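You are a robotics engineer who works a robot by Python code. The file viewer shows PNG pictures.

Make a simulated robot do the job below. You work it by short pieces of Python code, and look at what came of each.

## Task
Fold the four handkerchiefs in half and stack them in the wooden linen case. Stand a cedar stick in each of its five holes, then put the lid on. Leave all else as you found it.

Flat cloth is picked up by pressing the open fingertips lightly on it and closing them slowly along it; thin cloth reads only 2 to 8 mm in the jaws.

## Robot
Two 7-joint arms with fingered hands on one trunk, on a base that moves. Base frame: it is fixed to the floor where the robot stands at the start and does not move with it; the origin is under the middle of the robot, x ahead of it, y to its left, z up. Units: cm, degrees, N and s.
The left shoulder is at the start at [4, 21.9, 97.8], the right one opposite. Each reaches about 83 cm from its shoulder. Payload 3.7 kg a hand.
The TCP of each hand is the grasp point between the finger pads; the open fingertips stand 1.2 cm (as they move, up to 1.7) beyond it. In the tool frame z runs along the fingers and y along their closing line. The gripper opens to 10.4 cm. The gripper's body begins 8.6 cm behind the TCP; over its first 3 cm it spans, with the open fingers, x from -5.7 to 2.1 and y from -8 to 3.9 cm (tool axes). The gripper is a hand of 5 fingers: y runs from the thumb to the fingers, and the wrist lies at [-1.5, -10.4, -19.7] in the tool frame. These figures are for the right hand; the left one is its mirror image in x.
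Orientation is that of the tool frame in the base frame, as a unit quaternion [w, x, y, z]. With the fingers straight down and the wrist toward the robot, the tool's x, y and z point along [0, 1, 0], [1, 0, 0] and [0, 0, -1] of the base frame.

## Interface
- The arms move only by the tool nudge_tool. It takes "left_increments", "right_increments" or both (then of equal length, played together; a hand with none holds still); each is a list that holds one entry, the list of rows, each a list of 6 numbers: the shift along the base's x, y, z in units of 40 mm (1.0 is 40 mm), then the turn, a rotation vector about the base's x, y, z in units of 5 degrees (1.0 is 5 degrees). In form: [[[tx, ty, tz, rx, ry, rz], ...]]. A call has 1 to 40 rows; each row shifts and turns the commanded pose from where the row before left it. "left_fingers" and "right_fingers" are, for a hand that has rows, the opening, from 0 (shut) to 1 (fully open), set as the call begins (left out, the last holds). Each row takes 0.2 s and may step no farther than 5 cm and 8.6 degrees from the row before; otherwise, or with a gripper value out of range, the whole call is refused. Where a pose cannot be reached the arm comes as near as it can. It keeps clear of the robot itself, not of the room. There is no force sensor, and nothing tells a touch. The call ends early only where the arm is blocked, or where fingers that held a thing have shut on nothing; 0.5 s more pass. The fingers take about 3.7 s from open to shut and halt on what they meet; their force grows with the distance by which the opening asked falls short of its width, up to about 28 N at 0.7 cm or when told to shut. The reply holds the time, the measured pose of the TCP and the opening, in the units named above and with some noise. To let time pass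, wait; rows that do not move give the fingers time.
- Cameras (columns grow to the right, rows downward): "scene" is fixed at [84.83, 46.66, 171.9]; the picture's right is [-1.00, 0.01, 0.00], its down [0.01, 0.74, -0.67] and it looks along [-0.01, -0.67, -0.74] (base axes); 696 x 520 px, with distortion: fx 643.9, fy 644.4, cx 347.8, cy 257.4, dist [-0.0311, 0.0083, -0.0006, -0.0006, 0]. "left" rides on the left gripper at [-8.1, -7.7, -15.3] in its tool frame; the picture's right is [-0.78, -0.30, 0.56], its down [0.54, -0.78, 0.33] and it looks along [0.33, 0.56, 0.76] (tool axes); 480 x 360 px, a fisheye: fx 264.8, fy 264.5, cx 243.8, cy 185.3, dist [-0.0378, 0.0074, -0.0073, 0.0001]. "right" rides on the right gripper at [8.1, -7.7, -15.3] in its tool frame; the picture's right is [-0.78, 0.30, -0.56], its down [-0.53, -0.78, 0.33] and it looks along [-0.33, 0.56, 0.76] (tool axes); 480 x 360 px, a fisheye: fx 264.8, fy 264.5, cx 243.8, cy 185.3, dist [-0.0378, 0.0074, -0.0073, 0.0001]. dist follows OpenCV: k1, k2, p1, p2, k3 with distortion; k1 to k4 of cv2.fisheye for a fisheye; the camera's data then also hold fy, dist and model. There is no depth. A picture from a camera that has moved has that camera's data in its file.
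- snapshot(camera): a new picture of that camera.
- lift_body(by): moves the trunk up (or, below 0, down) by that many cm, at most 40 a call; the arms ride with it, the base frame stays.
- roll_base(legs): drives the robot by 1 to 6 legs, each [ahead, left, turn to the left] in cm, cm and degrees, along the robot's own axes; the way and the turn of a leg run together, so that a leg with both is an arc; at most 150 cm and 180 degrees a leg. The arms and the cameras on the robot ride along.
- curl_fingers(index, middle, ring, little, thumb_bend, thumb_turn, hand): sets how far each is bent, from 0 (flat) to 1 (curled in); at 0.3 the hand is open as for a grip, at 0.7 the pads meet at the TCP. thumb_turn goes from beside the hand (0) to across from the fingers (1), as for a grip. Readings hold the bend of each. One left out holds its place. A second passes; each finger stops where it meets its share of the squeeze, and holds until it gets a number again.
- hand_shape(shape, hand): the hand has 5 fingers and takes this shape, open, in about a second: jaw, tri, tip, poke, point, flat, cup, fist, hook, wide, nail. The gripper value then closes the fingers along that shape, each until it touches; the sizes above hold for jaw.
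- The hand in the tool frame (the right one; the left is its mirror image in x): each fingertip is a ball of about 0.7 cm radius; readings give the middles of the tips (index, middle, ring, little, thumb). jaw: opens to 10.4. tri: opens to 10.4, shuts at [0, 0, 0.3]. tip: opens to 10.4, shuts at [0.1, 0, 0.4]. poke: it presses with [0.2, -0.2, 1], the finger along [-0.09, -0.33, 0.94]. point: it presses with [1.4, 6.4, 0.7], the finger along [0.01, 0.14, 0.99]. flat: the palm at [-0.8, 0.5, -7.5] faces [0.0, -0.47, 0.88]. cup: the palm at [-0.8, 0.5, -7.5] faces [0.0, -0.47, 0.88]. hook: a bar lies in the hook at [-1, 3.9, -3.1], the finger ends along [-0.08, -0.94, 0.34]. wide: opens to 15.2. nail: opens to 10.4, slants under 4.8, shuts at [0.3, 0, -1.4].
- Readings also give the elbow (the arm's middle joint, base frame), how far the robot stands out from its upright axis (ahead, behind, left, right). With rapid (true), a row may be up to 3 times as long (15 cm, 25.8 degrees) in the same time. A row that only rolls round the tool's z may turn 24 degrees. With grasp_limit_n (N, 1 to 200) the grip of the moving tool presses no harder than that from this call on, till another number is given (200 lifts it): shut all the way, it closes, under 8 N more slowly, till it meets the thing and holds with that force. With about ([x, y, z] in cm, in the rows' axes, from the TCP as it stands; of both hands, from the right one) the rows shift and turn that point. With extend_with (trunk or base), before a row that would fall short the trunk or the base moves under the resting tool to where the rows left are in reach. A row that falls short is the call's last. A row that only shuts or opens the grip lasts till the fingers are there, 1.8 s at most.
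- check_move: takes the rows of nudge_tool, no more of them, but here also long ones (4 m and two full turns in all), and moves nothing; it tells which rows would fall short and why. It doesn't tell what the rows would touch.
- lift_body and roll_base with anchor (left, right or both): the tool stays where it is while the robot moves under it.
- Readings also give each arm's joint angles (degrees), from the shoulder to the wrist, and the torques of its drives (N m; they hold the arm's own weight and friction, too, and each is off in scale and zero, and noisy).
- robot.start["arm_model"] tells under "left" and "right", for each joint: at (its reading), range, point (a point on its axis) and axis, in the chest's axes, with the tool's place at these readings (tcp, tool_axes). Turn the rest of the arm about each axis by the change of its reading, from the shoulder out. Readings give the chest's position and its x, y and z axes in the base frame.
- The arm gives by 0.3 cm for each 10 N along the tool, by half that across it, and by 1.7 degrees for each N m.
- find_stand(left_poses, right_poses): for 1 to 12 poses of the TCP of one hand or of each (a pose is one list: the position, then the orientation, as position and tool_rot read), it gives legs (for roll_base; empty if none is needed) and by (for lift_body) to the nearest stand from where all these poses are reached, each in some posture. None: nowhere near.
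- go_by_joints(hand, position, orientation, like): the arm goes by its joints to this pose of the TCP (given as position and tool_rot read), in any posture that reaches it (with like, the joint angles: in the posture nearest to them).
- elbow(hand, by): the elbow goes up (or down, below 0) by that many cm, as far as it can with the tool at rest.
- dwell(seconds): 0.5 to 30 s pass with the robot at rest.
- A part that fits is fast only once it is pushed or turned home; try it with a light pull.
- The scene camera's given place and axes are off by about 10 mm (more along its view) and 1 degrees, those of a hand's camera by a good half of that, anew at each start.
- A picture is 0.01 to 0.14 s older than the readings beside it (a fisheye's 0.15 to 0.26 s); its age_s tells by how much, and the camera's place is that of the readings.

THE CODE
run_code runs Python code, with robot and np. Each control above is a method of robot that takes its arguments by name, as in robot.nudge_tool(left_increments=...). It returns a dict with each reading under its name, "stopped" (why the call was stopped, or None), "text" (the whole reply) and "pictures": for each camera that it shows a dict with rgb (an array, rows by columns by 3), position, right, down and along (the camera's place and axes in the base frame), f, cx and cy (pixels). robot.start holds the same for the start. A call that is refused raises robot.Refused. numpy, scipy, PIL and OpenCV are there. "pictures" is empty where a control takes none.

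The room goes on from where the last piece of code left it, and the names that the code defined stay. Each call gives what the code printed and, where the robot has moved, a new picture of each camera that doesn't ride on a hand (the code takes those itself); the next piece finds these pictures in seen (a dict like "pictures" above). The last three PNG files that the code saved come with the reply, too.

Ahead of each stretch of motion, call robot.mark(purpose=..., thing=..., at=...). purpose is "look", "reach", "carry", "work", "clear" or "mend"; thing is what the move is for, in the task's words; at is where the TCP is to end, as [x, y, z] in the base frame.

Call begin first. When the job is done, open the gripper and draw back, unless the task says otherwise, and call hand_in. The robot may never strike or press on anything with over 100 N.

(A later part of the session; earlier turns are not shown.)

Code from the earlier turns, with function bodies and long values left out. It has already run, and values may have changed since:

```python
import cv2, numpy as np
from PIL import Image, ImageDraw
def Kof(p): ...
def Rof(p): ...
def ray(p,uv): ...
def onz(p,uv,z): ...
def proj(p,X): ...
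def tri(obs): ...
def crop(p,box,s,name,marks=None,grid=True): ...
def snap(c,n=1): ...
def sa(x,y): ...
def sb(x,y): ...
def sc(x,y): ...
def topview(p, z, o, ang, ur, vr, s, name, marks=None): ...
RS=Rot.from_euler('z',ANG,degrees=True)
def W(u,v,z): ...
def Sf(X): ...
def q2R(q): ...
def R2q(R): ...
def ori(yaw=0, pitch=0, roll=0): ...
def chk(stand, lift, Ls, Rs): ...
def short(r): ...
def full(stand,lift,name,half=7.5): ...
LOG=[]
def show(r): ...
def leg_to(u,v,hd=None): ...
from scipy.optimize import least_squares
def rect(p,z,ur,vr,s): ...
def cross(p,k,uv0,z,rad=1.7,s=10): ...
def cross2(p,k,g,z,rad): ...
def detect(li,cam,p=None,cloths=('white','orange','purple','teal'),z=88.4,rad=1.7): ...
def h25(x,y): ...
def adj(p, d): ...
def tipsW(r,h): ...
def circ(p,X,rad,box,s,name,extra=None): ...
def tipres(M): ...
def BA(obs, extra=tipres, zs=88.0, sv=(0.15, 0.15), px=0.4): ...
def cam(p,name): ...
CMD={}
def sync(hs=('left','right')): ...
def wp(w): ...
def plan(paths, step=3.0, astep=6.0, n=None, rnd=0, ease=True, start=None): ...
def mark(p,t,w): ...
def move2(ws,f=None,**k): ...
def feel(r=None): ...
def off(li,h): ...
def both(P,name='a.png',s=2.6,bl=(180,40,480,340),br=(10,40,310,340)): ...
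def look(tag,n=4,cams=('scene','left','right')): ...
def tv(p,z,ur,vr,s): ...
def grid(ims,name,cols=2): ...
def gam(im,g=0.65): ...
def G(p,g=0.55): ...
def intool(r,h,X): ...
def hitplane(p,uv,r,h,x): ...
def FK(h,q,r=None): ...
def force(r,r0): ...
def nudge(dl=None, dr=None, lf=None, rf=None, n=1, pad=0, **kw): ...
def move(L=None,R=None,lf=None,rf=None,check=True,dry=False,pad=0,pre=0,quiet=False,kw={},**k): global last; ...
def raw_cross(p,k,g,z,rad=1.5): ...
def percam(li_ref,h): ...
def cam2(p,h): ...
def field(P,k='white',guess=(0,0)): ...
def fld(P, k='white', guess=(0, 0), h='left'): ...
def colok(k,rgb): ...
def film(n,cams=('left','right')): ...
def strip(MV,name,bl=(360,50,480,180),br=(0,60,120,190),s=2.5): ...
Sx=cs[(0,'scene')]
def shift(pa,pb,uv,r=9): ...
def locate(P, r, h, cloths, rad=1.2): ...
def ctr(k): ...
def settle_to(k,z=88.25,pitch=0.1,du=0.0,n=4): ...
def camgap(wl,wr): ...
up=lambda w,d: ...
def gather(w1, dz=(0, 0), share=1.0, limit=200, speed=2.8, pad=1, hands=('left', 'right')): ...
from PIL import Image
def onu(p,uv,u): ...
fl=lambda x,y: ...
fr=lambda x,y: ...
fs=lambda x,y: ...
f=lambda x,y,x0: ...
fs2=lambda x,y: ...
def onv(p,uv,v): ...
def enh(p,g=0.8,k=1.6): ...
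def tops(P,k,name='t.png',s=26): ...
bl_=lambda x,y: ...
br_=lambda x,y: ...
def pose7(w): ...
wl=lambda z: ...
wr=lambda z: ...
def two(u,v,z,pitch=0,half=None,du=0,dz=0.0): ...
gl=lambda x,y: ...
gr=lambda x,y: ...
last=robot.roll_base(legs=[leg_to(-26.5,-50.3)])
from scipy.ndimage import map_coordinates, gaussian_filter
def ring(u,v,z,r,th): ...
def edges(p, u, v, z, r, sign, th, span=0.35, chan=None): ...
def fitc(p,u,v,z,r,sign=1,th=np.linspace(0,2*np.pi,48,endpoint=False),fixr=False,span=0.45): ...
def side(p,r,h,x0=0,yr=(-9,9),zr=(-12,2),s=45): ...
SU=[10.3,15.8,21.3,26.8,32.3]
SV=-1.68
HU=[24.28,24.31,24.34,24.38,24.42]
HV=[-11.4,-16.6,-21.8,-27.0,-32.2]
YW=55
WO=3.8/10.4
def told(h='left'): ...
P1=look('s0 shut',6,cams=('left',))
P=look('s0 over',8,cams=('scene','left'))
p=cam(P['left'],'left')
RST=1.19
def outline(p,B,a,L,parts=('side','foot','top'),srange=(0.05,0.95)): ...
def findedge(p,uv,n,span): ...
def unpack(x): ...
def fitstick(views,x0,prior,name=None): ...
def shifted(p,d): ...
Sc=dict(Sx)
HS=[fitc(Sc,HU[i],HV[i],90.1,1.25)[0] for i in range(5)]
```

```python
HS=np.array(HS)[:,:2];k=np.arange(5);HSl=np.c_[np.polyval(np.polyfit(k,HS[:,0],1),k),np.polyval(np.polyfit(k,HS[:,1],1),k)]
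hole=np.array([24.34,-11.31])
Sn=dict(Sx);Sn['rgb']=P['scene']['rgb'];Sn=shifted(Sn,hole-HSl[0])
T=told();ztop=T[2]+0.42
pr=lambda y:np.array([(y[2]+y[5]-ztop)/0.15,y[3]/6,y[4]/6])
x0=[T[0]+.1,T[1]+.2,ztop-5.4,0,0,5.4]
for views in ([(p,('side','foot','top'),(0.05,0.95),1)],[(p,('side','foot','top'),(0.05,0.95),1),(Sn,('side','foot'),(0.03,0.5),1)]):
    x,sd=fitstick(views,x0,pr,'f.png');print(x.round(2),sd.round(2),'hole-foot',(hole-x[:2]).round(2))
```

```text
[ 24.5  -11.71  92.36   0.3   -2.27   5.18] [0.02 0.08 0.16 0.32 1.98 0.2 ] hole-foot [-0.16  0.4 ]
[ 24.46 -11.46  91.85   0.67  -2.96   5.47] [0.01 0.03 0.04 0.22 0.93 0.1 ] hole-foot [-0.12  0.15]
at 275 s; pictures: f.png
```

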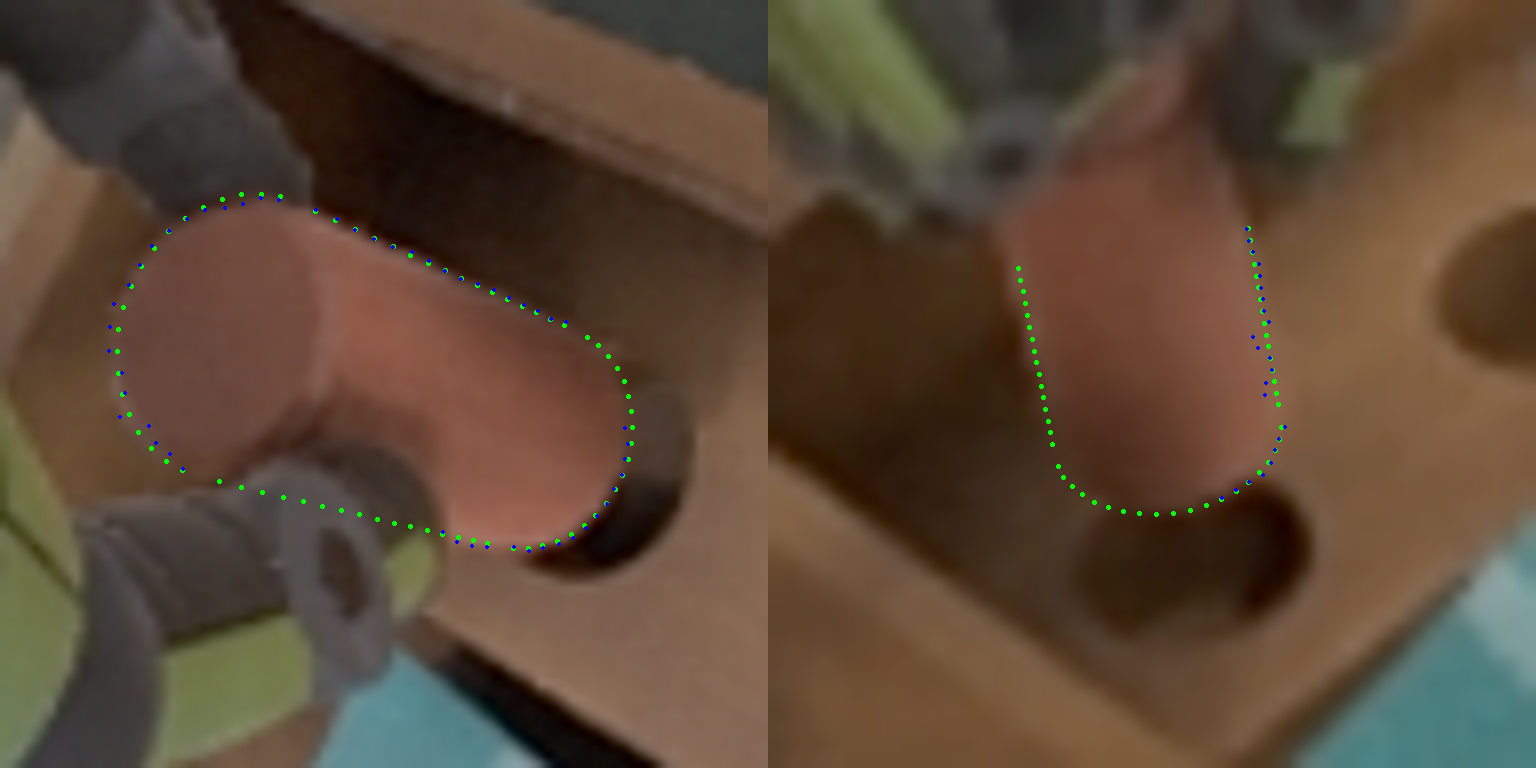

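```python
def findedge(p,uv,n,span):
    a=np.sqrt(p['rgb'].astype(float));s=np.arange(-span,span+.01,0.25);q=uv[None]+s[:,None,None]*n[None]
    I=np.stack([map_coordinates(a[...,k],[q[...,1],q[...,0]],order=3) for k in range(3)],-1)
    F=np.stack([I.sum(-1)/3,(I[...,0]-I[...,1])*1.5],-1)
    g=np.linalg.norm(np.gradient(gaussian_filter(F,(2,0,0),mode='nearest'),axis=0),axis=-1);out=np.zeros(len(uv));w=np.zeros(len(uv))
    for j in range(len(uv)):
        i=int(np.argmax(g[:,j]))
        if 1<i<len(s)-2:
            out[j]=s[i]+0.25*0.5*(g[i-1,j]-g[i+1,j])/(g[i-1,j]-2*g[i,j]+g[i+1,j])
            ci=I[max(i-8,0),j]**2
            w[j]=min(g[i,j]/0.1,1)*(1 if ci[0]>1.3*ci[1] and ci[2]>0.55*ci[1] and ci[0]>30 else 0)
    return uv+out[:,None]*n,w
def thumbmask(views_p,r):
    return proj(views_p,tipsW(r,'left')[4])[0]
def measure(i,P,x0=None,name='f.png',scene=True,dz0=0.42,Lp=5.3):
    p=cam(P['left'],'left');T=told();ztop=T[2]+dz0
    # the hole in the hand camera, from the free holes next to it
    js=[j for j in (i+1,i+2) if j<5];est=[]
    for j in js:
        x,e,n=fitc(p,HSl[j,0],HSl[j,1]+.1,90.1,1.27);est.append(x[:2]-HSl[j]+HSl[i])
    h0=est[0] if est else HSl[i]+[0,0.1]
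    xa,e,n=fitc(p,h0[0],h0[1],90.1,1.28,th=np.radians(np.linspace(-140,-50,20)),fixr=True,span=0.25)
    print('hole',np.round(est,2),'own arc',xa.round(2))
    hole=h0 if est else xa[:2]
    views=[(p,('side','foot','top'),(0.05,0.95),1)]
    if scene:
        Sn=dict(Sx);Sn['rgb']=P['scene']['rgb'];views.append((shifted(Sn,hole-HSl[i]),('side','foot'),(0.03,0.5),1))
    pr=lambda y:np.array([(y[2]+y[5]-ztop)/0.06,y[3]/5,y[4]/5,(y[5]-Lp)/0.15])
    x,sd=fitstick(views,x0 if x0 is not None else [T[0]+.15,T[1]+.2,ztop-Lp,0,0,Lp],pr,name)
    print('foot',x.round(2),'sd',sd.round(2),'foot-told',(x[:3]-T).round(2),'hole-foot',(hole-x[:2]).round(2),'over bar',round(x[2]-90.1,2))
    return x,hole
x,hole=measure(0,P)
d=hole-x[:2]
nudge((d[0],d[1],90.45-x[2]),None,n=3,pad=1)
P=look('s0 near',8,cams=('scene','left'))
x,hole=measure(0,P)
```

```text
hole [[ 24.33 -11.32]
 [ 24.33 -11.34]] own arc [ 24.39 -11.3    1.28]
foot [ 24.45 -11.47  91.87   0.64  -1.24   5.3 ] sd [0.01 0.02 0.02 0.2  0.69 0.06] foot-told [ 0.2   0.23 -4.82] hole-foot [-0.12  0.14] over bar 1.77
stopped None t 276.4 base [44.81, -22.21, -39.1] baseS [-26.35 -50.29] chest z 117.26
  left [ 24.2  -11.57  95.32] ypr [54.94 -0.11  0.23] w 2.2 q [80.7, 60.9, -81.9, 104.1, 48.5, -95.0, 94.5]
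  right [ 18.02 -64.19 105.92] ypr [-0.1   2.19  8.96] w 1.9 q [106.1, 53.6, -90.8, 125.8, -106.9, 77.3, -100.6]
hole [[ 24.33 -11.34]
 [ 24.32 -11.35]] own arc [ 24.35 -11.32   1.28]
foot [ 24.38 -11.41  90.55   0.08   1.33   5.11] sd [0.01 0.02 0.03 0.23 0.99 0.07] foot-told [ 0.17  0.17 -4.77] hole-foot [-0.05  0.07] over bar 0.45
at 276 s; pictures: scene, f.png
```

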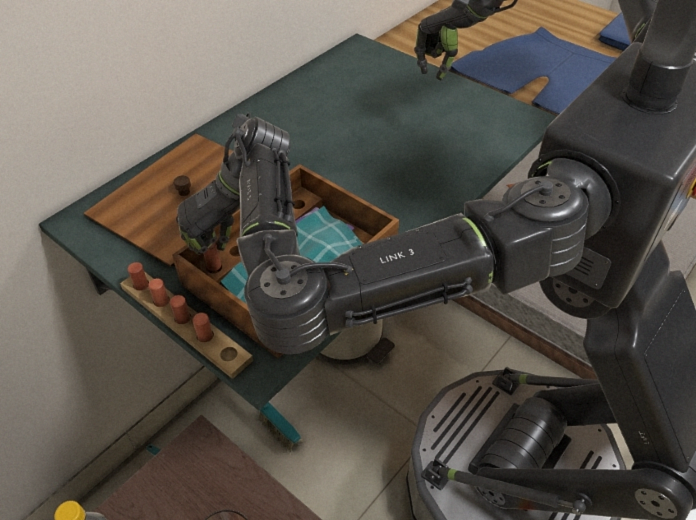

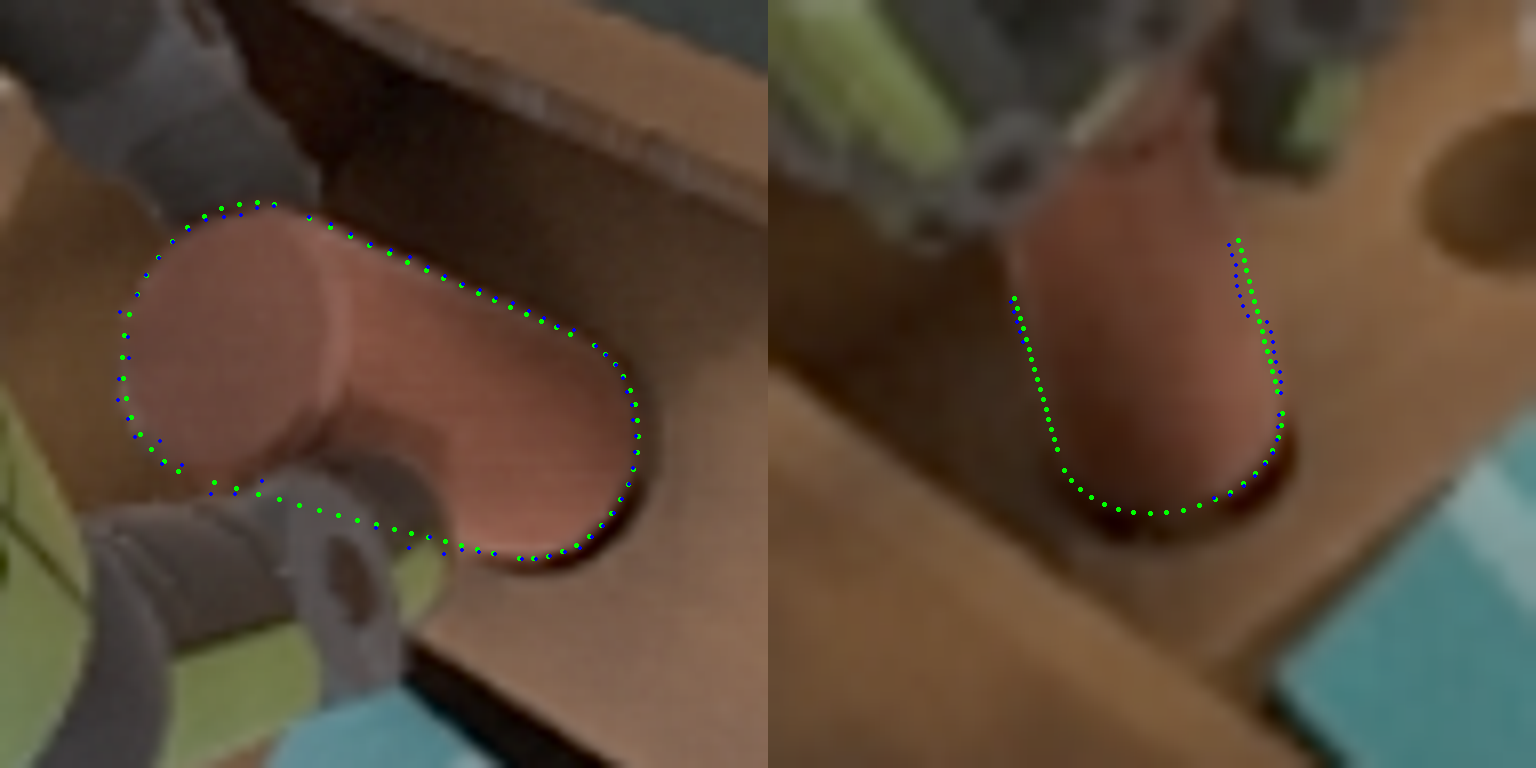

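```python
free=last;d=hole-x[:2]
nudge((d[0]*.8,d[1]*.8,-1.62),None,n=5,pad=1);feel();force(last,free)
P2=look('s0 in',6,cams=('scene','left'))
def pair(Pa,Pb,name='f.png',box=(210,195,310,295)):
    Image.fromarray(np.hstack([np.array(Image.fromarray(gam(q['left']['rgb'],0.7)).crop(box).resize((750,750),Image.BICUBIC)) for q in(Pa,Pb)])).save(name)
pair(P,P2)
```

```text
stopped None t 277.6 base [44.81, -22.21, -39.1] baseS [-26.35 -50.29] chest z 117.26
  left [ 24.11 -11.52  93.71] ypr [54.94 -0.2   0.3 ] w 2.2 q [78.8, 60.9, -82.4, 103.9, 47.1, -93.4, 95.6]
  right [ 18.02 -64.2  105.92] ypr [-0.1   2.19  8.96] w 1.9 q [106.1, 53.6, -90.8, 125.8, -106.9, 77.3, -100.6]
  left err [ 0.09 -0.17 -0.05] tipz [ 93.37  99.58 100.2  100.74  93.43] bend [0.61, 1.0, 1.0, 1.0, 0.63, 1.0] tq [12.56, 3.31, 5.7, 1.24, -0.82, -0.09, 0.02]
  right err [ 0.02 -0.2  -0.08] tipz [105.44 110.56 111.06 111.47 105.69] bend [0.62, 0.93, 0.95, 0.96, 0.63, 1.0] tq [8.16, -1.63, 5.62, -2.67, -0.38, -0.1, 0.12]
left dtq [-0.44  0.43  0.11  0.14 -0.04  0.11  0.03] F 0.3 at y -21.4
right dtq [ 0.19  0.56  0.36  0.1   0.02  0.08 -0.04] F -0.2 at y -22.1
at 278 s; pictures: scene, f.png
```

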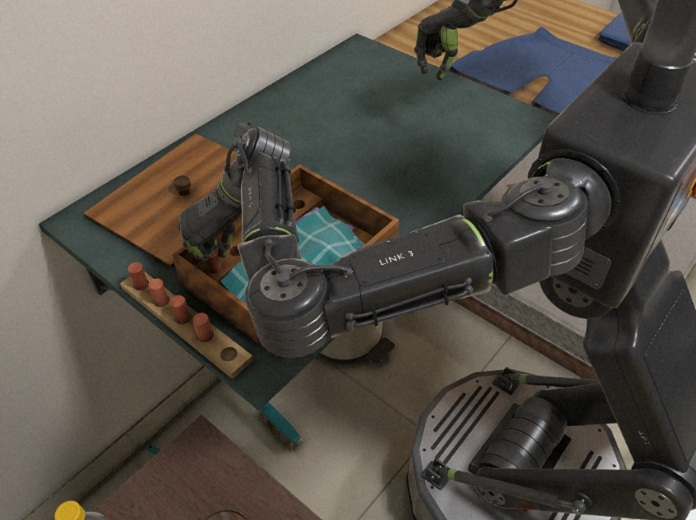

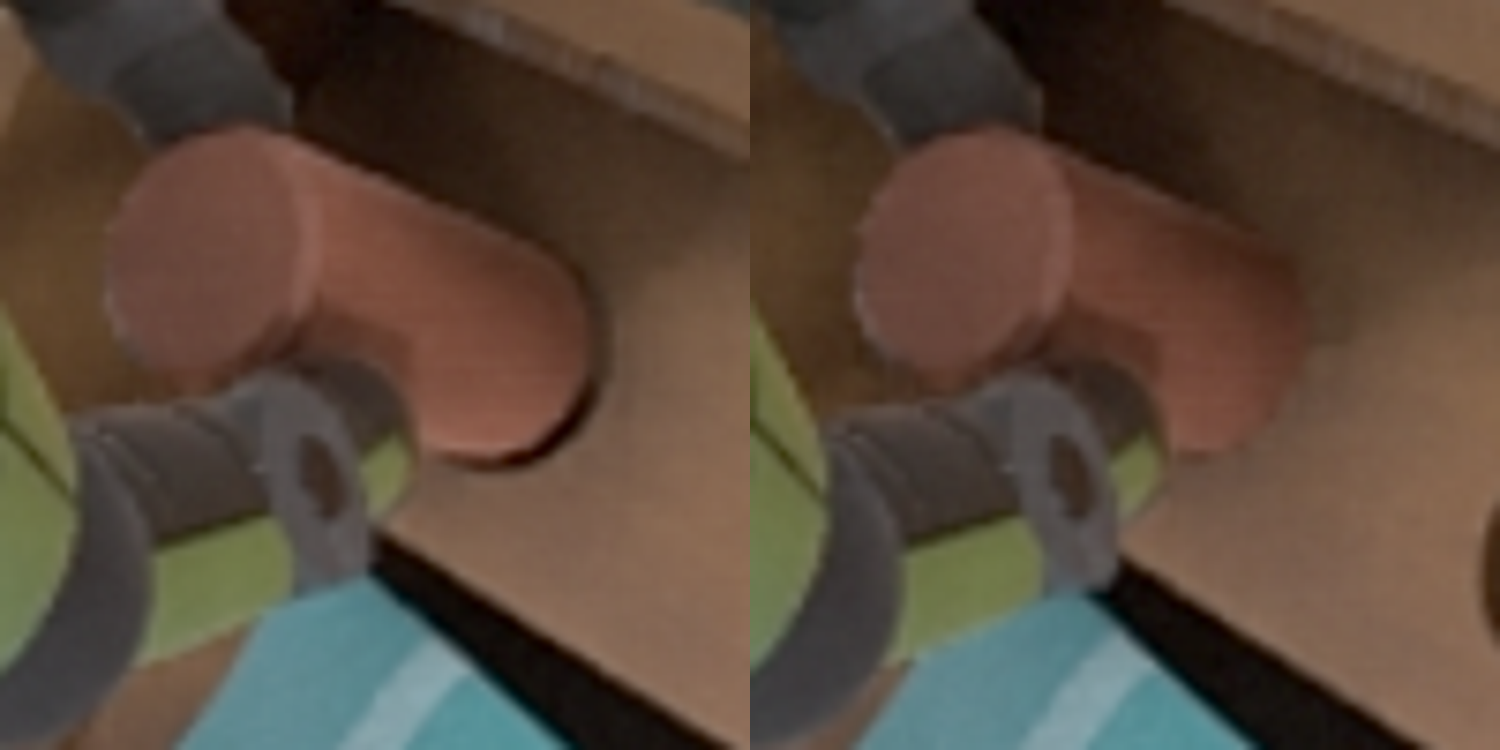

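```python
mark('clear','cedar stick',(HU[0],HV[0],97))
nudge((0,0,0),None,lf=3.1/10.4,n=1,pad=1)
nudge((0,-0.05,2.6),None,n=3)
P=look('s0 done',6,cams=('scene','left'));p=cam(P['left'],'left')
def topz(P,i):
    p=cam(P['left'],'left');best=[]
    for z in np.arange(92.6,94.7,0.2):
        x,e,n=fitc(p,HSl[i,0],HSl[i,1]+.1,z,1.17,sign=0,span=0.3);best.append((np.linalg.norm(x[:2]-HSl[i]-[0,.1]),round(z,1),x.round(2),round(e,3)))
    print(sorted(best,key=lambda b:b[0])[:2])
topz(P,0)
crop(enh(p,0.7,1.2),(200,150,380,310),5,'l.png')
```

```text
stopped None t 279.1 base [44.81, -22.21, -39.1] baseS [-26.35 -50.29] chest z 117.26
  left [ 24.11 -11.52  93.75] ypr [54.94 -0.27  0.21] w 3.04 q [78.8, 61.0, -82.4, 103.9, 47.2, -93.4, 95.5]
  right [ 18.02 -64.2  105.92] ypr [-0.1   2.19  8.96] w 1.9 q [106.1, 53.6, -90.8, 125.8, -106.9, 77.3, -100.6]
stopped None t 280.1 base [44.81, -22.21, -39.1] baseS [-26.35 -50.29] chest z 117.26
  left [ 24.13 -11.65  96.32] ypr [54.94 -0.27  0.21] w 3.08 q [81.1, 61.0, -80.6, 104.4, 49.0, -96.3, 93.7]
  right [ 18.02 -64.2  105.92] ypr [-0.1   2.19  8.96] w 1.9 q [106.1, 53.6, -90.8, 125.8, -106.9, 77.3, -100.6]
[(np.float64(0.02405312292236281), np.float64(93.8), array([ 24.36, -11.33,   1.21]), np.float64(0.011)), (np.float64(0.09567914421901257), np.float64(92.6), array([ 24.32, -11.24,   1.38]), np.float64(0.052))]
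at 280 s; pictures: scene, l.png
```

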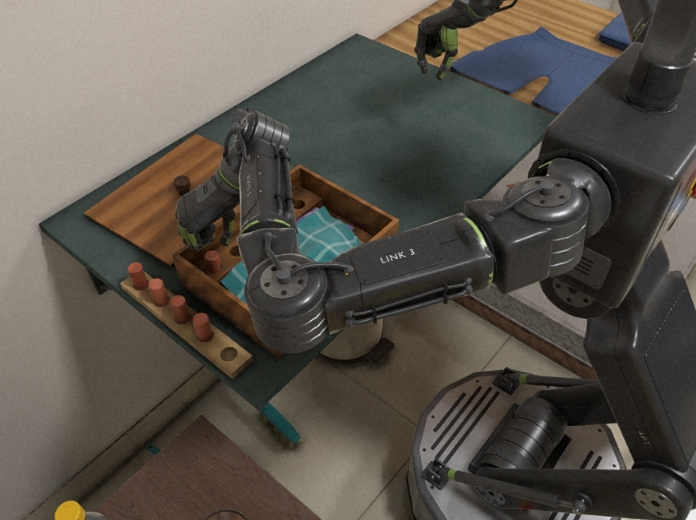

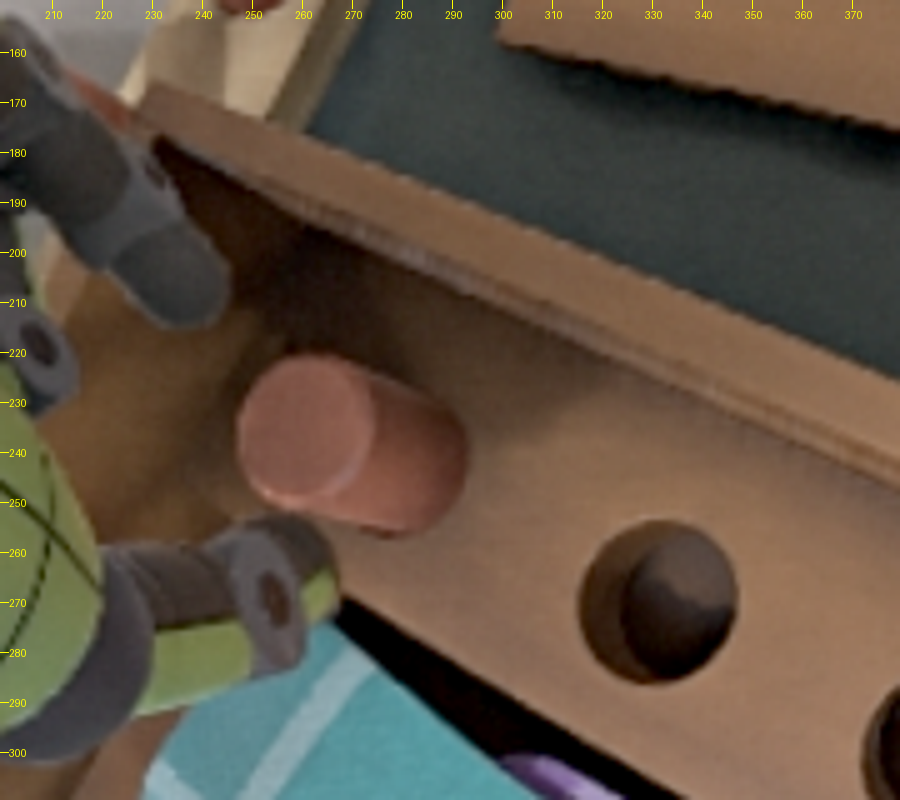

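```python
xh,e,n=fitc(p,HSl[1,0],HSl[1,1]+.1,90.1,1.27);print(xh)
for z in (87.9,88.2,88.5,88.8):
    x,e,n=fitc(p,xh[0],xh[1],z,1.28,sign=1,th=np.radians(np.linspace(30,150,20)),fixr=True,span=0.4);print(z,(x-xh).round(2),round(e,3),n)
Sn=dict(Sx);Sn['rgb']=P['scene']['rgb']
for z in (93.4,93.8,94.2): print(z,fitc(Sn,HSl[0,0],HSl[0,1],z,1.19,sign=0)[0]-np.r_[HSl[0],0])
for i in range(1,5): print(i,fitc(Sn,SU[i],SV,92.76,1.19,sign=0)[0])
```

```text
[ 24.34 -16.39   1.32]
87.9 [ 0.12  0.11 -0.04] 0.046 18
88.2 [ 0.17  0.04 -0.04] 0.053 19
88.5 [ 0.27  0.02 -0.04] 0.077 20
88.8 [ 0.29 -0.07 -0.04] 0.077 19
93.4 [-0.18  0.12  1.2 ]
93.8 [-0.51  0.33  1.19]
94.2 [0.51 0.02 1.23]
1 [15.8  -1.68  1.23]
2 [21.33 -1.64  1.22]
3 [26.78 -1.63  1.18]
4 [32.3  -1.59  1.21]
at 280 s; pictures: none, as the robot has not moved
```

```python
def top3d(P,i,uv0=None):
    p=cam(P['left'],'left');Sn=dict(Sx);Sn['rgb']=P['scene']['rgb']
    c0=Sf(onz(p,uv0,93.2)[0]) if uv0 is not None else np.r_[HSl[i]+[0,.1]]
    a,e,n=fitc(p,c0[0],c0[1],93.2,1.17,sign=0,span=0.25);b,e2,n2=fitc(Sn,HSl[i,0],HSl[i,1],93.2,1.19,sign=0,span=0.3)
    X,err=tri([(p,proj(p,W(a[0],a[1],93.2))[0]),(shifted(Sn,[0,0.1]),proj(Sn,W(b[0],b[1],93.2))[0])])
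    print('hand',a.round(2),round(e,3),'scene',b.round(2),round(e2,3),'top',Sf(X),err,'hole',HSl[i]+[0,.1])
top3d(P,0,(260.5,235))
# depth of hole 2: where its floor's edge shows
o=Sf(p['position'])
for uv in ((324.3,270),):
    d=RS.inv().apply(ray(p,uv)[0]);ts=np.linspace(10,40,3000);Q=o+ts[:,None]*d;rr=np.linalg.norm(Q[:,:2]-[24.37,-16.52],axis=1);k_=np.where(rr<1.28)[0];print('enters z',Q[k_[0],2],'leaves z',Q[k_[-1],2])
```

```text
hand [ 24.29 -10.94   1.26] 0.012 scene [ 24.32 -11.41   1.2 ] 0.024 top [ 24.24 -11.16  93.41] [0.1, 0.1] hole [ 24.33 -11.33]
enters z 96.15801556226978 leaves z 88.25812573158152
at 280 s; pictures: none, as the robot has not moved
```

```python
OFF=np.array([0.15,0.14])
def fetch(i):
    global P,free
    s=np.array([SU[i]+.05,SV+.04])-OFF;T=Sf(CMD['left'][0])
    mark('reach','cedar stick',(s[0],s[1],92.3))
    move(L=[(T[0],T[1],99,YW,0,0),(s[0],s[1]+.12,99,YW,0,0),(s[0],s[1]+.12,94.6,YW,0,0)],lf=WO,step=3,rnd=2.2)
    P=look('s%d hover'%i,6,cams=('scene','left'));p=cam(P['left'],'left')
    x,e,n=fitc(p,SU[i],SV,92.76,1.19,sign=0);print('stick',x.round(2),round(e,3),n)
    return x,e,n
def grab(i,x):
    global P
    d=np.r_[x[:2]+[0,-0.06]-OFF,92.3]-told()
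    nudge(d*[0.9,0.9,1],None,n=3,pad=1)
    P=look('s%d down'%i,4,cams=('left',));p=cam(P['left'],'left')
    y,e,n=fitc(p,x[0],x[1],92.76,1.19,sign=0,span=0.3);t=intool(last,'left',W(y[0],y[1],92.76));print('in tool',t.round(2),round(e,3))
    if abs(t[0]+.05)>0.22 or abs(t[1]-.2)>0.3: raise RuntimeError('off centre')
    nudge((0,0,0),None,lf=0,n=1,pad=4,grasp_limit_n=9);print(last['left_fingertips'][0],last['left_fingertips'][4])
    if not 1.9<last['left_grip_width']<2.7: raise RuntimeError('grip')
    return -t[2]
def bring(i,z=95.6):
    global P
    T=Sf(CMD['left'][0]);h=HSl[i]+[0,.1]-[0.17,0.17]+[-0.08,0.15]
    mark('carry','cedar stick',(h[0],h[1],93.7))
    nudge((0,0,1.6),None,n=2)
    move(L=[(T[0],T[1],101.6,YW,0,0),(h[0],h[1],101.6,YW,0,0),(h[0],h[1],z,YW,0,0)],step=2.8,rnd=1.6)
    P=look('s%d near'%i,8,cams=('scene','left'))
x,e,n=fetch(1)
if e<0.04 and n>40:
    dz0=grab(1,x);bring(1);x,hole=measure(1,P,dz0=dz0)
```

```text
stopped None t 282.2 base [44.81, -22.22, -39.1] baseS [-26.34 -50.3 ] chest z 117.25
  left [15.77 -1.81 94.57] ypr [54.78 -0.11  0.23] w 3.65 q [74.8, 83.5, -79.4, 114.0, 49.4, -84.0, 87.3]
  right [ 17.98 -64.16 105.92] ypr [-0.1   2.19  8.96] w 1.9 q [106.1, 53.5, -90.8, 125.6, -107.0, 77.3, -100.7]
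stick [15.84 -1.69  1.16] 0.028 48
stopped None t 283.1 base [44.81, -22.21, -39.1] baseS [-26.35 -50.29] chest z 117.25
  left [15.71 -1.8  92.24] ypr [54.78 -0.2   0.3 ] w 3.65 q [72.1, 83.1, -80.8, 113.5, 47.0, -81.2, 89.6]
  right [ 18.01 -64.17 105.92] ypr [-0.1   2.19  8.96] w 1.9 q [106.1, 53.6, -90.8, 125.6, -107.0, 77.3, -100.7]
in tool [-0.31  0.12 -0.52] 0.042
Traceback (most recent call last):
  File "code142", line 29, in <module>
    dz0=grab(1,x);bring(1);x,hole=measure(1,P,dz0=dz0)
  File "code142", line 16, in grab
    if abs(t[0]+.05)>0.22 or abs(t[1]-.2)>0.3: raise RuntimeError('off centre')
                                               ^^^^^^^^^^^^^^^^^^^^^^^^^^^^^^^^
RuntimeError: off centre
at 283 s; pictures: scene
```

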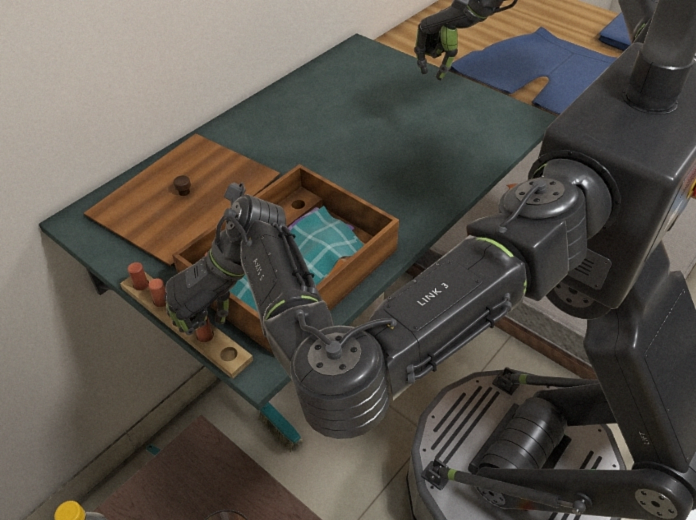

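```python
P0=[x for x in LOG if x[0]=='s0 down'][-1][2];Pq=[x for x in LOG if x[0]=='s0 shut'][-1][2]
box=(205,185,305,285)
ims=[]
for q in (P0,Pq,P):
    im=Image.fromarray(gam(q['left']['rgb'],0.6)).crop(box).resize((600,600),Image.BICUBIC);d=ImageDraw.Draw(im)
    for g_ in range(0,600,60): d.line([g_,0,g_,600],fill=(255,255,0),width=1) if g_%120==0 else None; d.line([0,g_,600,g_],fill=(255,255,0),width=1) if g_%120==0 else None
    ims.append(np.array(im))
Image.fromarray(np.hstack(ims)).save('f.png')
```

```text
at 283 s; pictures: f.png
```

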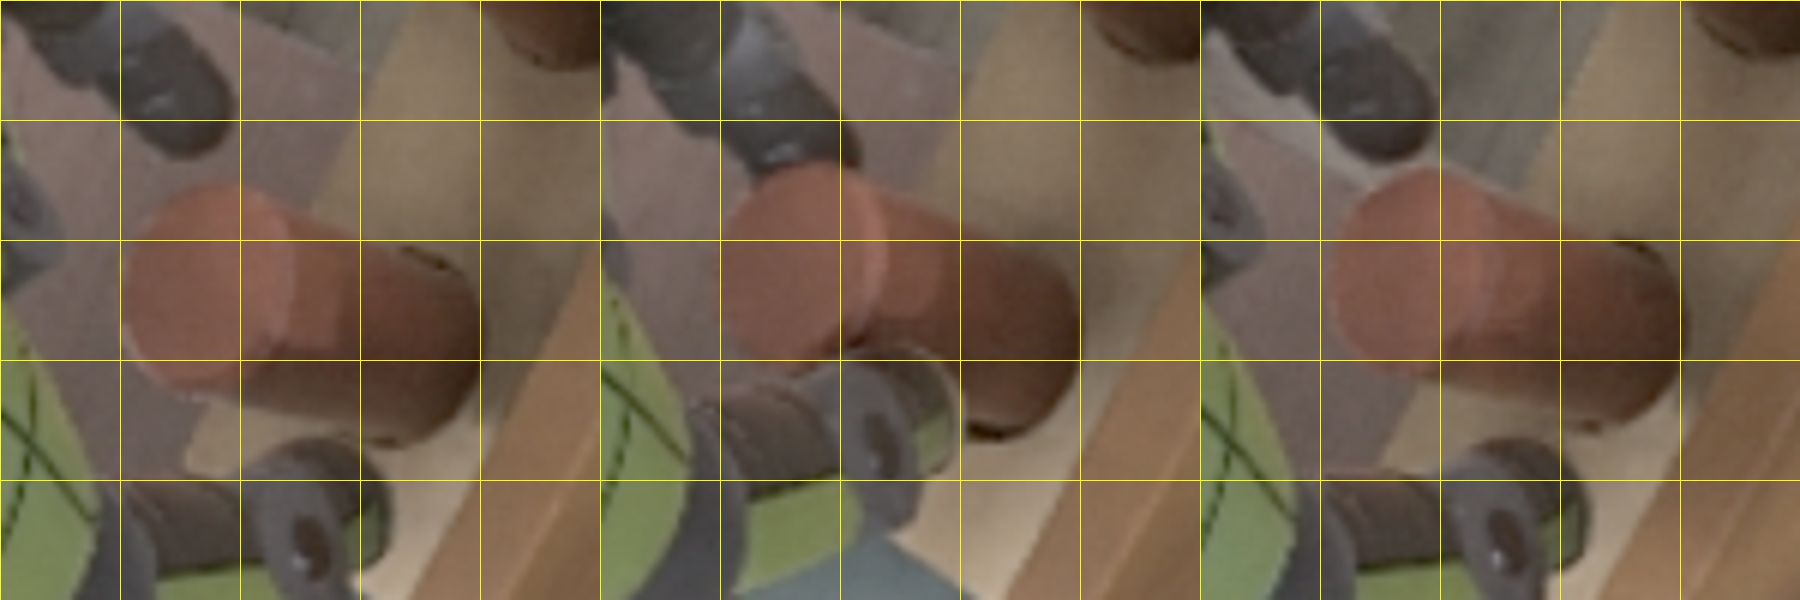

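```python
nudge((0,0,0),None,lf=0,n=1,pad=4,grasp_limit_n=9);print(last['left_fingertips'][0],last['left_fingertips'][4])
assert 1.9<last['left_grip_width']<2.7
bring(1);x,hole=measure(1,P,dz0=0.45)
```

```text
stopped None t 285.4 base [44.81, -22.21, -39.1] baseS [-26.35 -50.29] chest z 117.25
  left [15.71 -1.81 92.26] ypr [54.78 -0.2   0.3 ] w 1.9 q [72.1, 83.1, -80.8, 113.5, 47.0, -81.2, 89.6]
  right [ 18.   -64.17 105.92] ypr [-0.1   2.19  8.96] w 1.9 q [106.1, 53.6, -90.8, 125.6, -107.0, 77.3, -100.7]
[-0.07, 1.72, 0.41] [-0.06, -1.69, 0.23]
Traceback (most recent call last):
  File "code144", line 2, in <module>
    assert 1.9<last['left_grip_width']<2.7
           ^^^^^^^^^^^^^^^^^^^^^^^^^^^^^^^
AssertionError
at 285 s; pictures: scene
```

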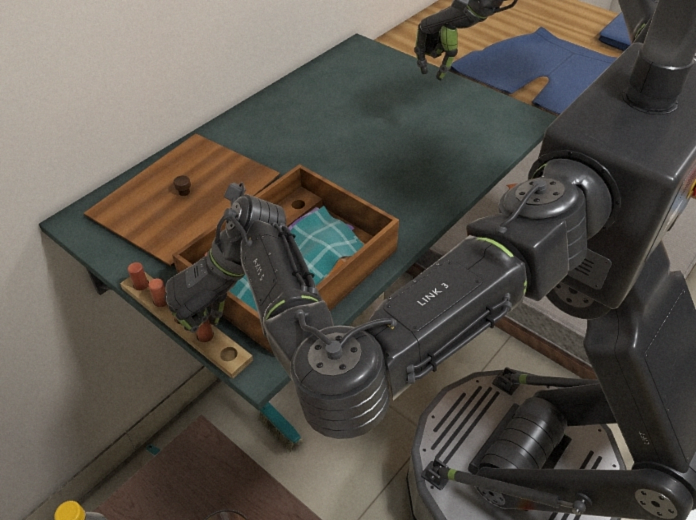

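```python
Pq=look('s1 shut',4,cams=('left',))
bring(1);x,hole=measure(1,P,dz0=0.45)
pair(Pq,P,'g.png')
```

```text
stopped None t 286.2 base [44.81, -22.21, -39.1] baseS [-26.35 -50.29] chest z 117.25
  left [15.69 -1.87 93.91] ypr [54.78 -0.2   0.3 ] w 1.9 q [73.5, 83.5, -79.2, 114.1, 48.7, -83.3, 88.0]
  right [ 17.99 -64.17 105.93] ypr [-0.1   2.19  8.96] w 1.9 q [106.1, 53.6, -90.8, 125.6, -107.0, 77.3, -100.7]
stopped None t 289.6 base [44.81, -22.22, -39.1] baseS [-26.34 -50.3 ] chest z 116.82
  left [ 24.25 -16.68  95.64] ypr [54.94 -0.27  0.21] w 1.9 q [82.2, 54.7, -82.4, 106.1, 49.5, -100.9, 100.4]
  right [ 18.01 -64.22 105.9 ] ypr [-0.1   2.19  8.96] w 1.9 q [106.6, 53.5, -90.5, 125.5, -106.2, 77.7, -100.9]
hole [[ 24.41 -16.42]
 [ 24.4  -16.46]] own arc [ 24.45 -16.39   1.28]
foot [ 24.33 -16.46  90.91  -0.54   2.23   5.08] sd [0.01 0.02 0.02 0.21 0.8  0.06] foot-told [ 0.07  0.22 -4.73] hole-foot [0.09 0.04] over bar 0.81
at 290 s; pictures: scene, f.png, g.png
```

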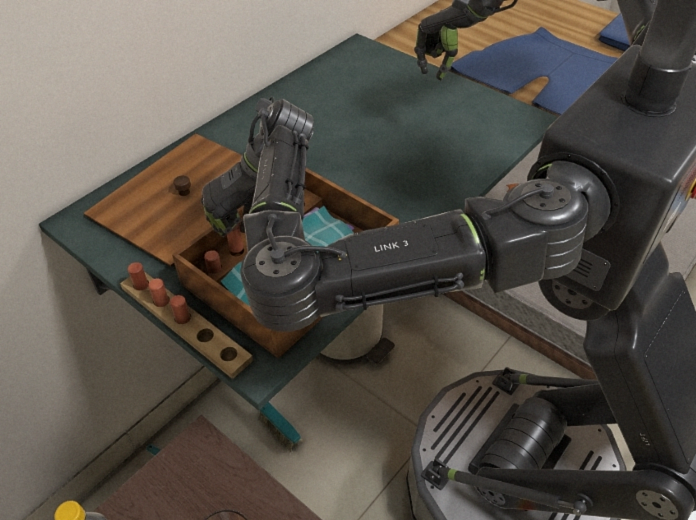

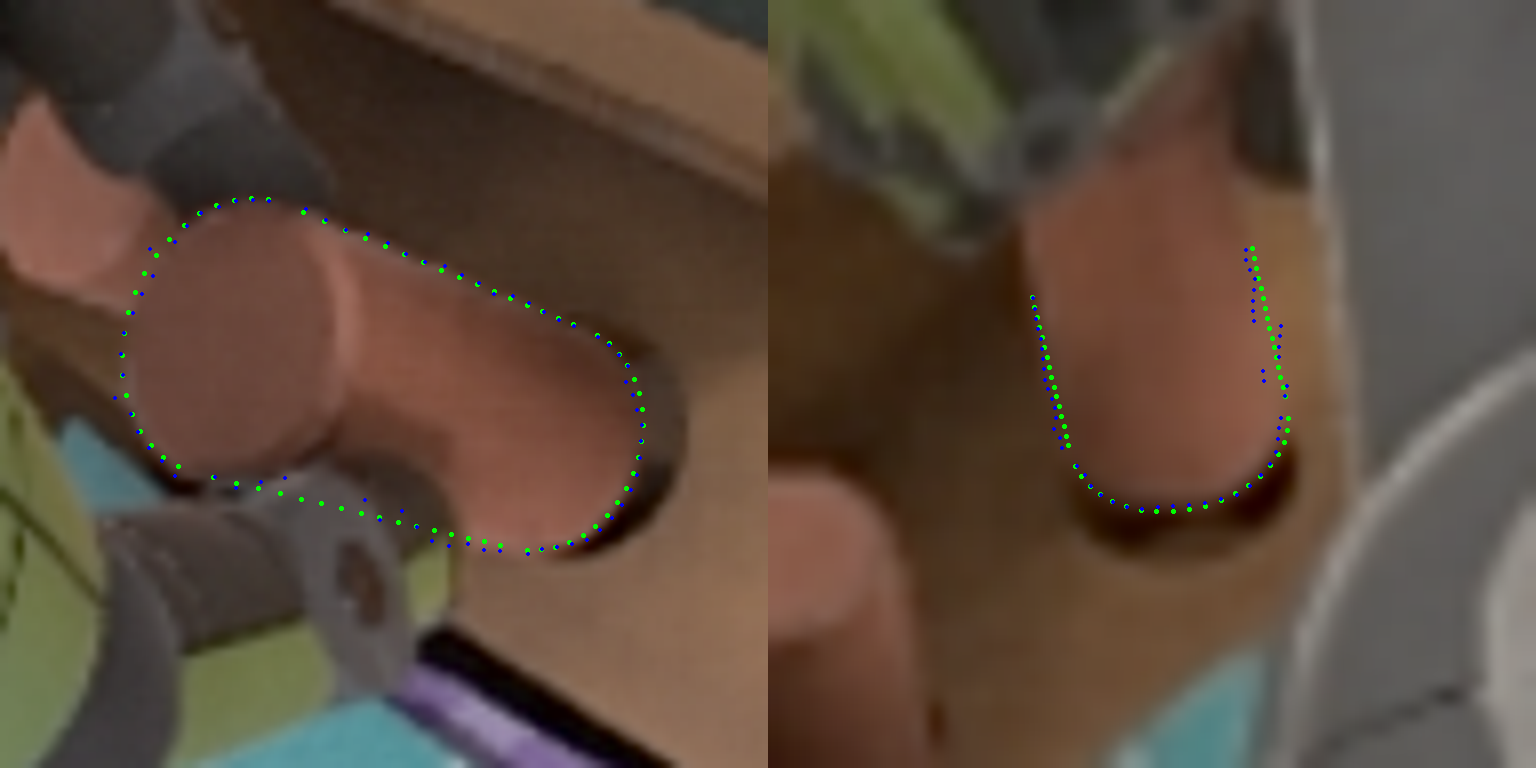

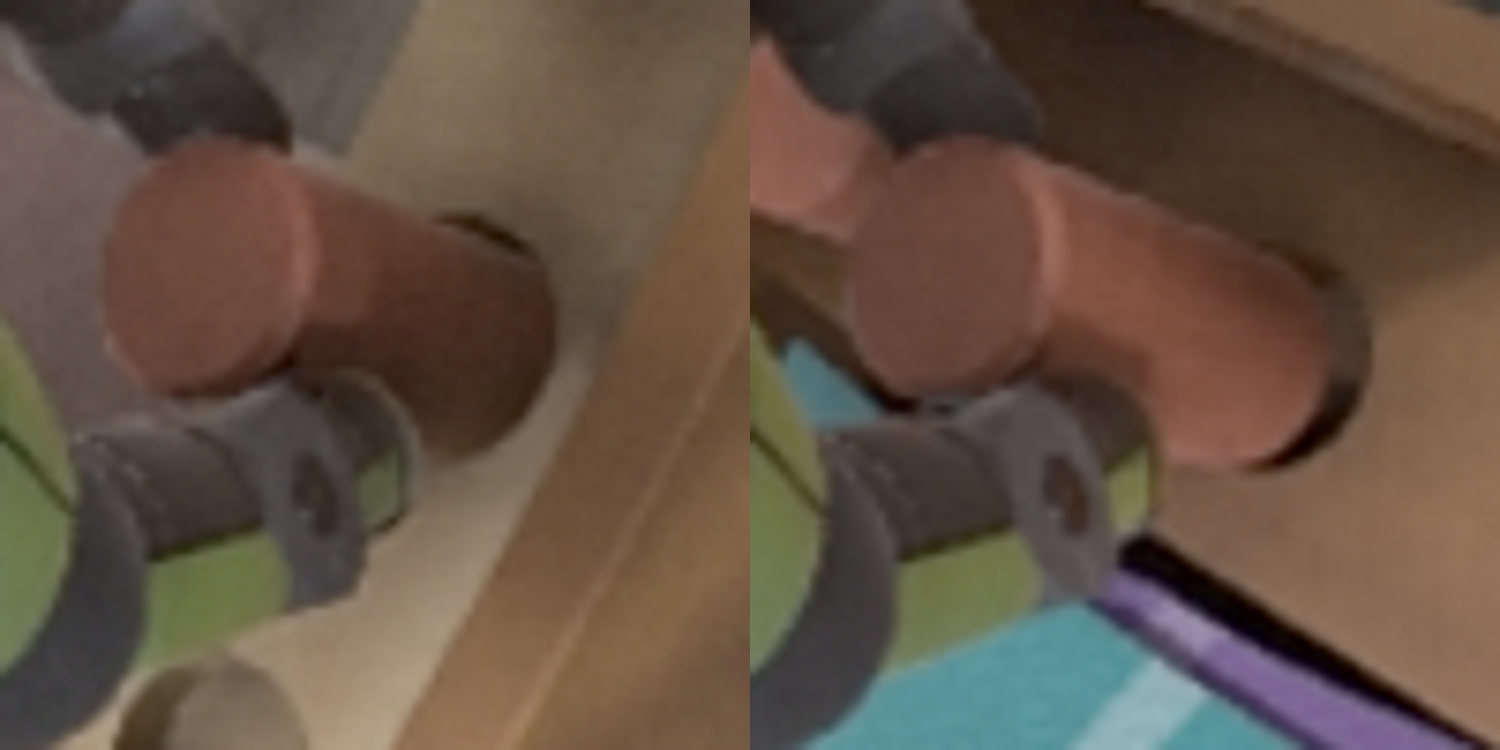

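```python
def insert(i,x,hole):
    global P2,free
    free=last;d=hole-x[:2];c0,R0=CMD['left'];gap=x[2]-90.1
    move(L=[(c0+RS.apply([d[0],d[1],-(gap-0.3)*0.8]),R0),(c0+RS.apply([d[0],d[1],-gap-1.2]),R0)],n=6,pad=1,ease=False,check=False);force(last,free)
    P2=look('s%d in'%i,5,cams=('scene','left'));pair(P,P2,'g.png')
    a,b=[q['left']['rgb'][214:244,222:252].astype(np.float32).mean(2) for q in(P,P2)]
    print('top change',np.abs(a/a.mean()-b/b.mean()).mean().round(3))
def release(i):
    mark('clear','cedar stick',(HSl[i,0],HSl[i,1],99))
    nudge((0,0,0),None,lf=3.1/10.4,n=1,pad=1)
    nudge((0,-0.05,1.8),None,n=2)
insert(1,x,hole)
```

```text
stopped None t 291.1 base [44.81, -22.21, -39.1] baseS [-26.35 -50.29] chest z 116.82
  left [ 24.23 -16.66  93.6 ] ypr [54.94 -0.2   0.3 ] w 1.9 q [79.9, 54.6, -83.2, 105.8, 47.6, -99.1, 101.5]
  right [ 18.   -64.22 105.91] ypr [-0.1   2.19  8.96] w 1.9 q [106.6, 53.5, -90.5, 125.5, -106.2, 77.7, -100.9]
left dtq [-0.56  0.47 -0.32  0.32 -0.13 -0.01  0.09] F 1.2 at y -21.8
right dtq [-0.32  0.33 -0.04 -0.17  0.01  0.    0.  ] F 0.3 at y -5.2
top change 0.103
at 291 s; pictures: scene, g.png
```

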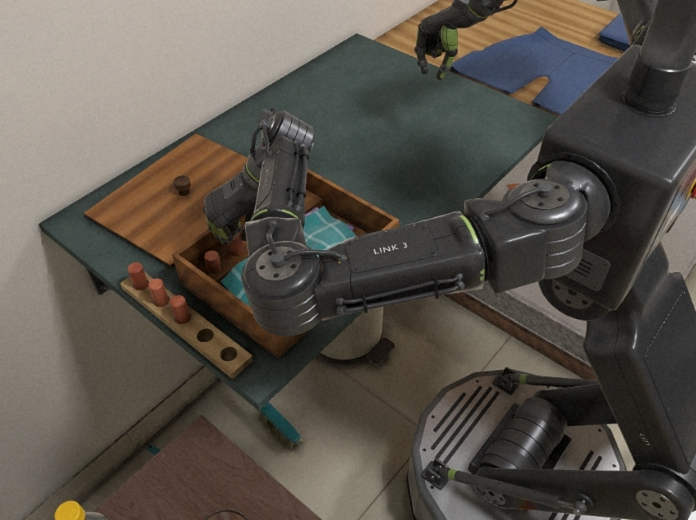

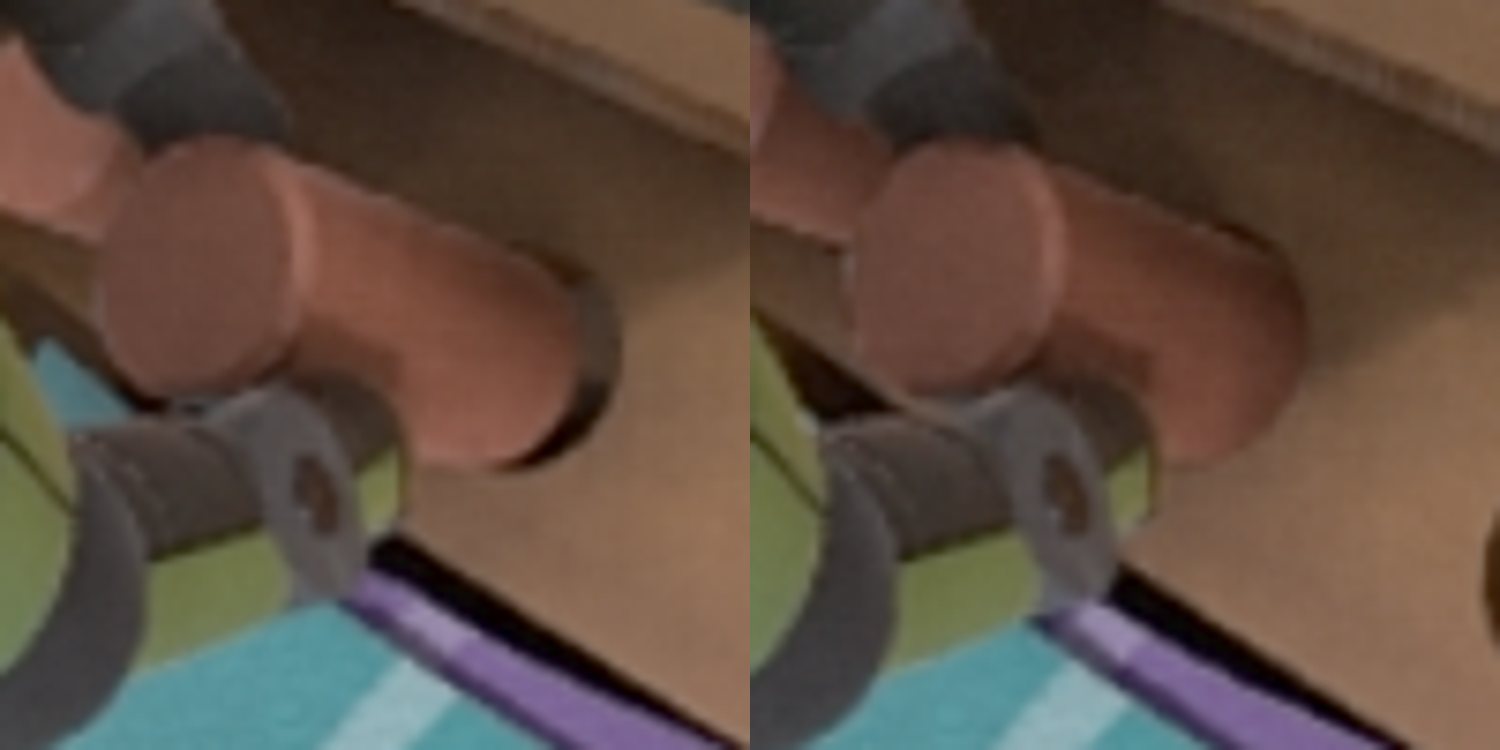

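```python
OFF=np.array([0.10,0.10])
def grab(i,x):
    global P,Pq
    d=np.r_[x[:2]+[0,-0.03]-OFF,92.3]-told()
    nudge(d*[0.9,0.9,1],None,n=3,pad=1)
    print('tcp-stick',(told()-np.r_[x[:2],92.76]).round(2))
    if np.linalg.norm(told()[:2]+OFF-x[:2])>0.25: raise RuntimeError('off centre')
    dz0=92.76-told()[2]
    nudge((0,0,0),None,lf=0,n=1,pad=4,grasp_limit_n=9);f=np.array(last['left_fingertips']);print(f[0],f[4])
    if not 3.0<f[0,1]-f[4,1]<3.9: raise RuntimeError('grip')
    Pq=look('s%d shut'%i,3,cams=('left',))
    return dz0
release(1)
x,e,n=fetch(2)
if e<0.035 and n>40 and np.linalg.norm(x[:2]-[21.33,-1.63])<0.25:
    dz0=grab(2,x);bring(2);x,hole=measure(2,P,dz0=dz0,Lp=5.2);pair(Pq,P,'g.png')
```

```text
stopped None t 292.6 base [44.81, -22.21, -39.1] baseS [-26.35 -50.29] chest z 116.82
  left [ 24.23 -16.66  93.62] ypr [54.94 -0.27  0.21] w 3.04 q [79.9, 54.6, -83.2, 105.8, 47.6, -99.1, 101.5]
  right [ 18.01 -64.22 105.91] ypr [-0.1   2.19  8.96] w 1.9 q [106.6, 53.5, -90.5, 125.5, -106.2, 77.7, -100.9]
stopped None t 293.5 base [44.81, -22.21, -39.1] baseS [-26.35 -50.29] chest z 117.66
  left [ 24.29 -16.72  95.44] ypr [54.78 -0.27  0.21] w 3.04 q [80.7, 54.6, -82.5, 106.0, 48.4, -100.1, 100.9]
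  right [ 17.98 -64.22 105.9 ] ypr [-0.1   2.24  9.12] w 1.9 q [105.5, 53.7, -90.9, 126.0, -107.6, 77.1, -100.3]
stopped None t 296.2 base [44.81, -22.21, -39.1] baseS [-26.35 -50.29] chest z 117.7
  left [21.31 -1.73 94.55] ypr [54.94 -0.2   0.3 ] w 3.46 q [77.9, 74.3, -81.6, 102.1, 49.0, -83.0, 84.6]
  right [ 18.01 -64.16 105.91] ypr [-0.1   2.19  8.96] w 1.9 q [105.4, 53.7, -91.0, 126.0, -107.7, 77.0, -100.4]
stick [21.38 -1.59  1.18] 0.013 48
stopped None t 297.2 base [44.81, -22.21, -39.1] baseS [-26.35 -50.29] chest z 117.7
  left [21.34 -1.75 92.33] ypr [54.78 -0.2   0.3 ] w 3.46 q [75.2, 73.9, -82.4, 101.5, 47.3, -80.5, 86.5]
  right [ 18.01 -64.16 105.91] ypr [-0.1   2.19  8.96] w 1.9 q [105.4, 53.7, -90.9, 126.0, -107.7, 77.0, -100.4]
tcp-stick [-0.04 -0.16 -0.43]
stopped None t 299.5 base [44.81, -22.21, -39.1] baseS [-26.35 -50.29] chest z 117.7
  left [21.33 -1.75 92.35] ypr [54.78 -0.2   0.3 ] w 1.79 q [75.2, 73.9, -82.4, 101.5, 47.3, -80.5, 86.5]
  right [ 18.01 -64.16 105.91] ypr [-0.1   2.19  8.96] w 1.9 q [105.4, 53.7, -90.9, 126.0, -107.7, 77.0, -100.4]
[-0.04  1.5   0.45] [-0.01 -1.79  0.28]
stopped None t 300.3 base [44.81, -22.21, -39.1] baseS [-26.35 -50.29] chest z 117.7
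  left [21.3  -1.77 93.97] ypr [54.94 -0.27  0.21] w 1.79 q [76.6, 74.2, -81.2, 102.1, 48.4, -82.5, 85.1]
  right [ 18.   -64.17 105.92] ypr [-0.1   2.19  8.96] w 1.9 q [105.4, 53.7, -91.0, 126.0, -107.7, 77.0, -100.4]
stopped None t 304.0 base [44.81, -22.21, -39.1] baseS [-26.35 -50.29] chest z 117.34
  left [ 24.26 -21.93  95.62] ypr [54.94 -0.27  0.21] w 1.79 q [84.6, 47.6, -86.6, 106.5, 51.3, -103.9, 108.0]
  right [ 18.01 -64.24 105.9 ] ypr [-0.1   2.24  9.12] w 1.9 q [105.9, 53.6, -90.7, 125.9, -107.1, 77.4, -100.5]
hole [[ 24.49 -21.69]
 [ 24.47 -21.7 ]] own arc [ 24.48 -21.67   1.28]
foot [ 24.26 -21.88  91.04  -0.61  -2.21   5.26] sd [0.02 0.08 0.15 0.33 1.12 0.13] foot-told [ 0.    0.04 -4.58] hole-foot [0.23 0.2 ] over bar 0.94
at 304 s; pictures: scene, f.png, g.png
```

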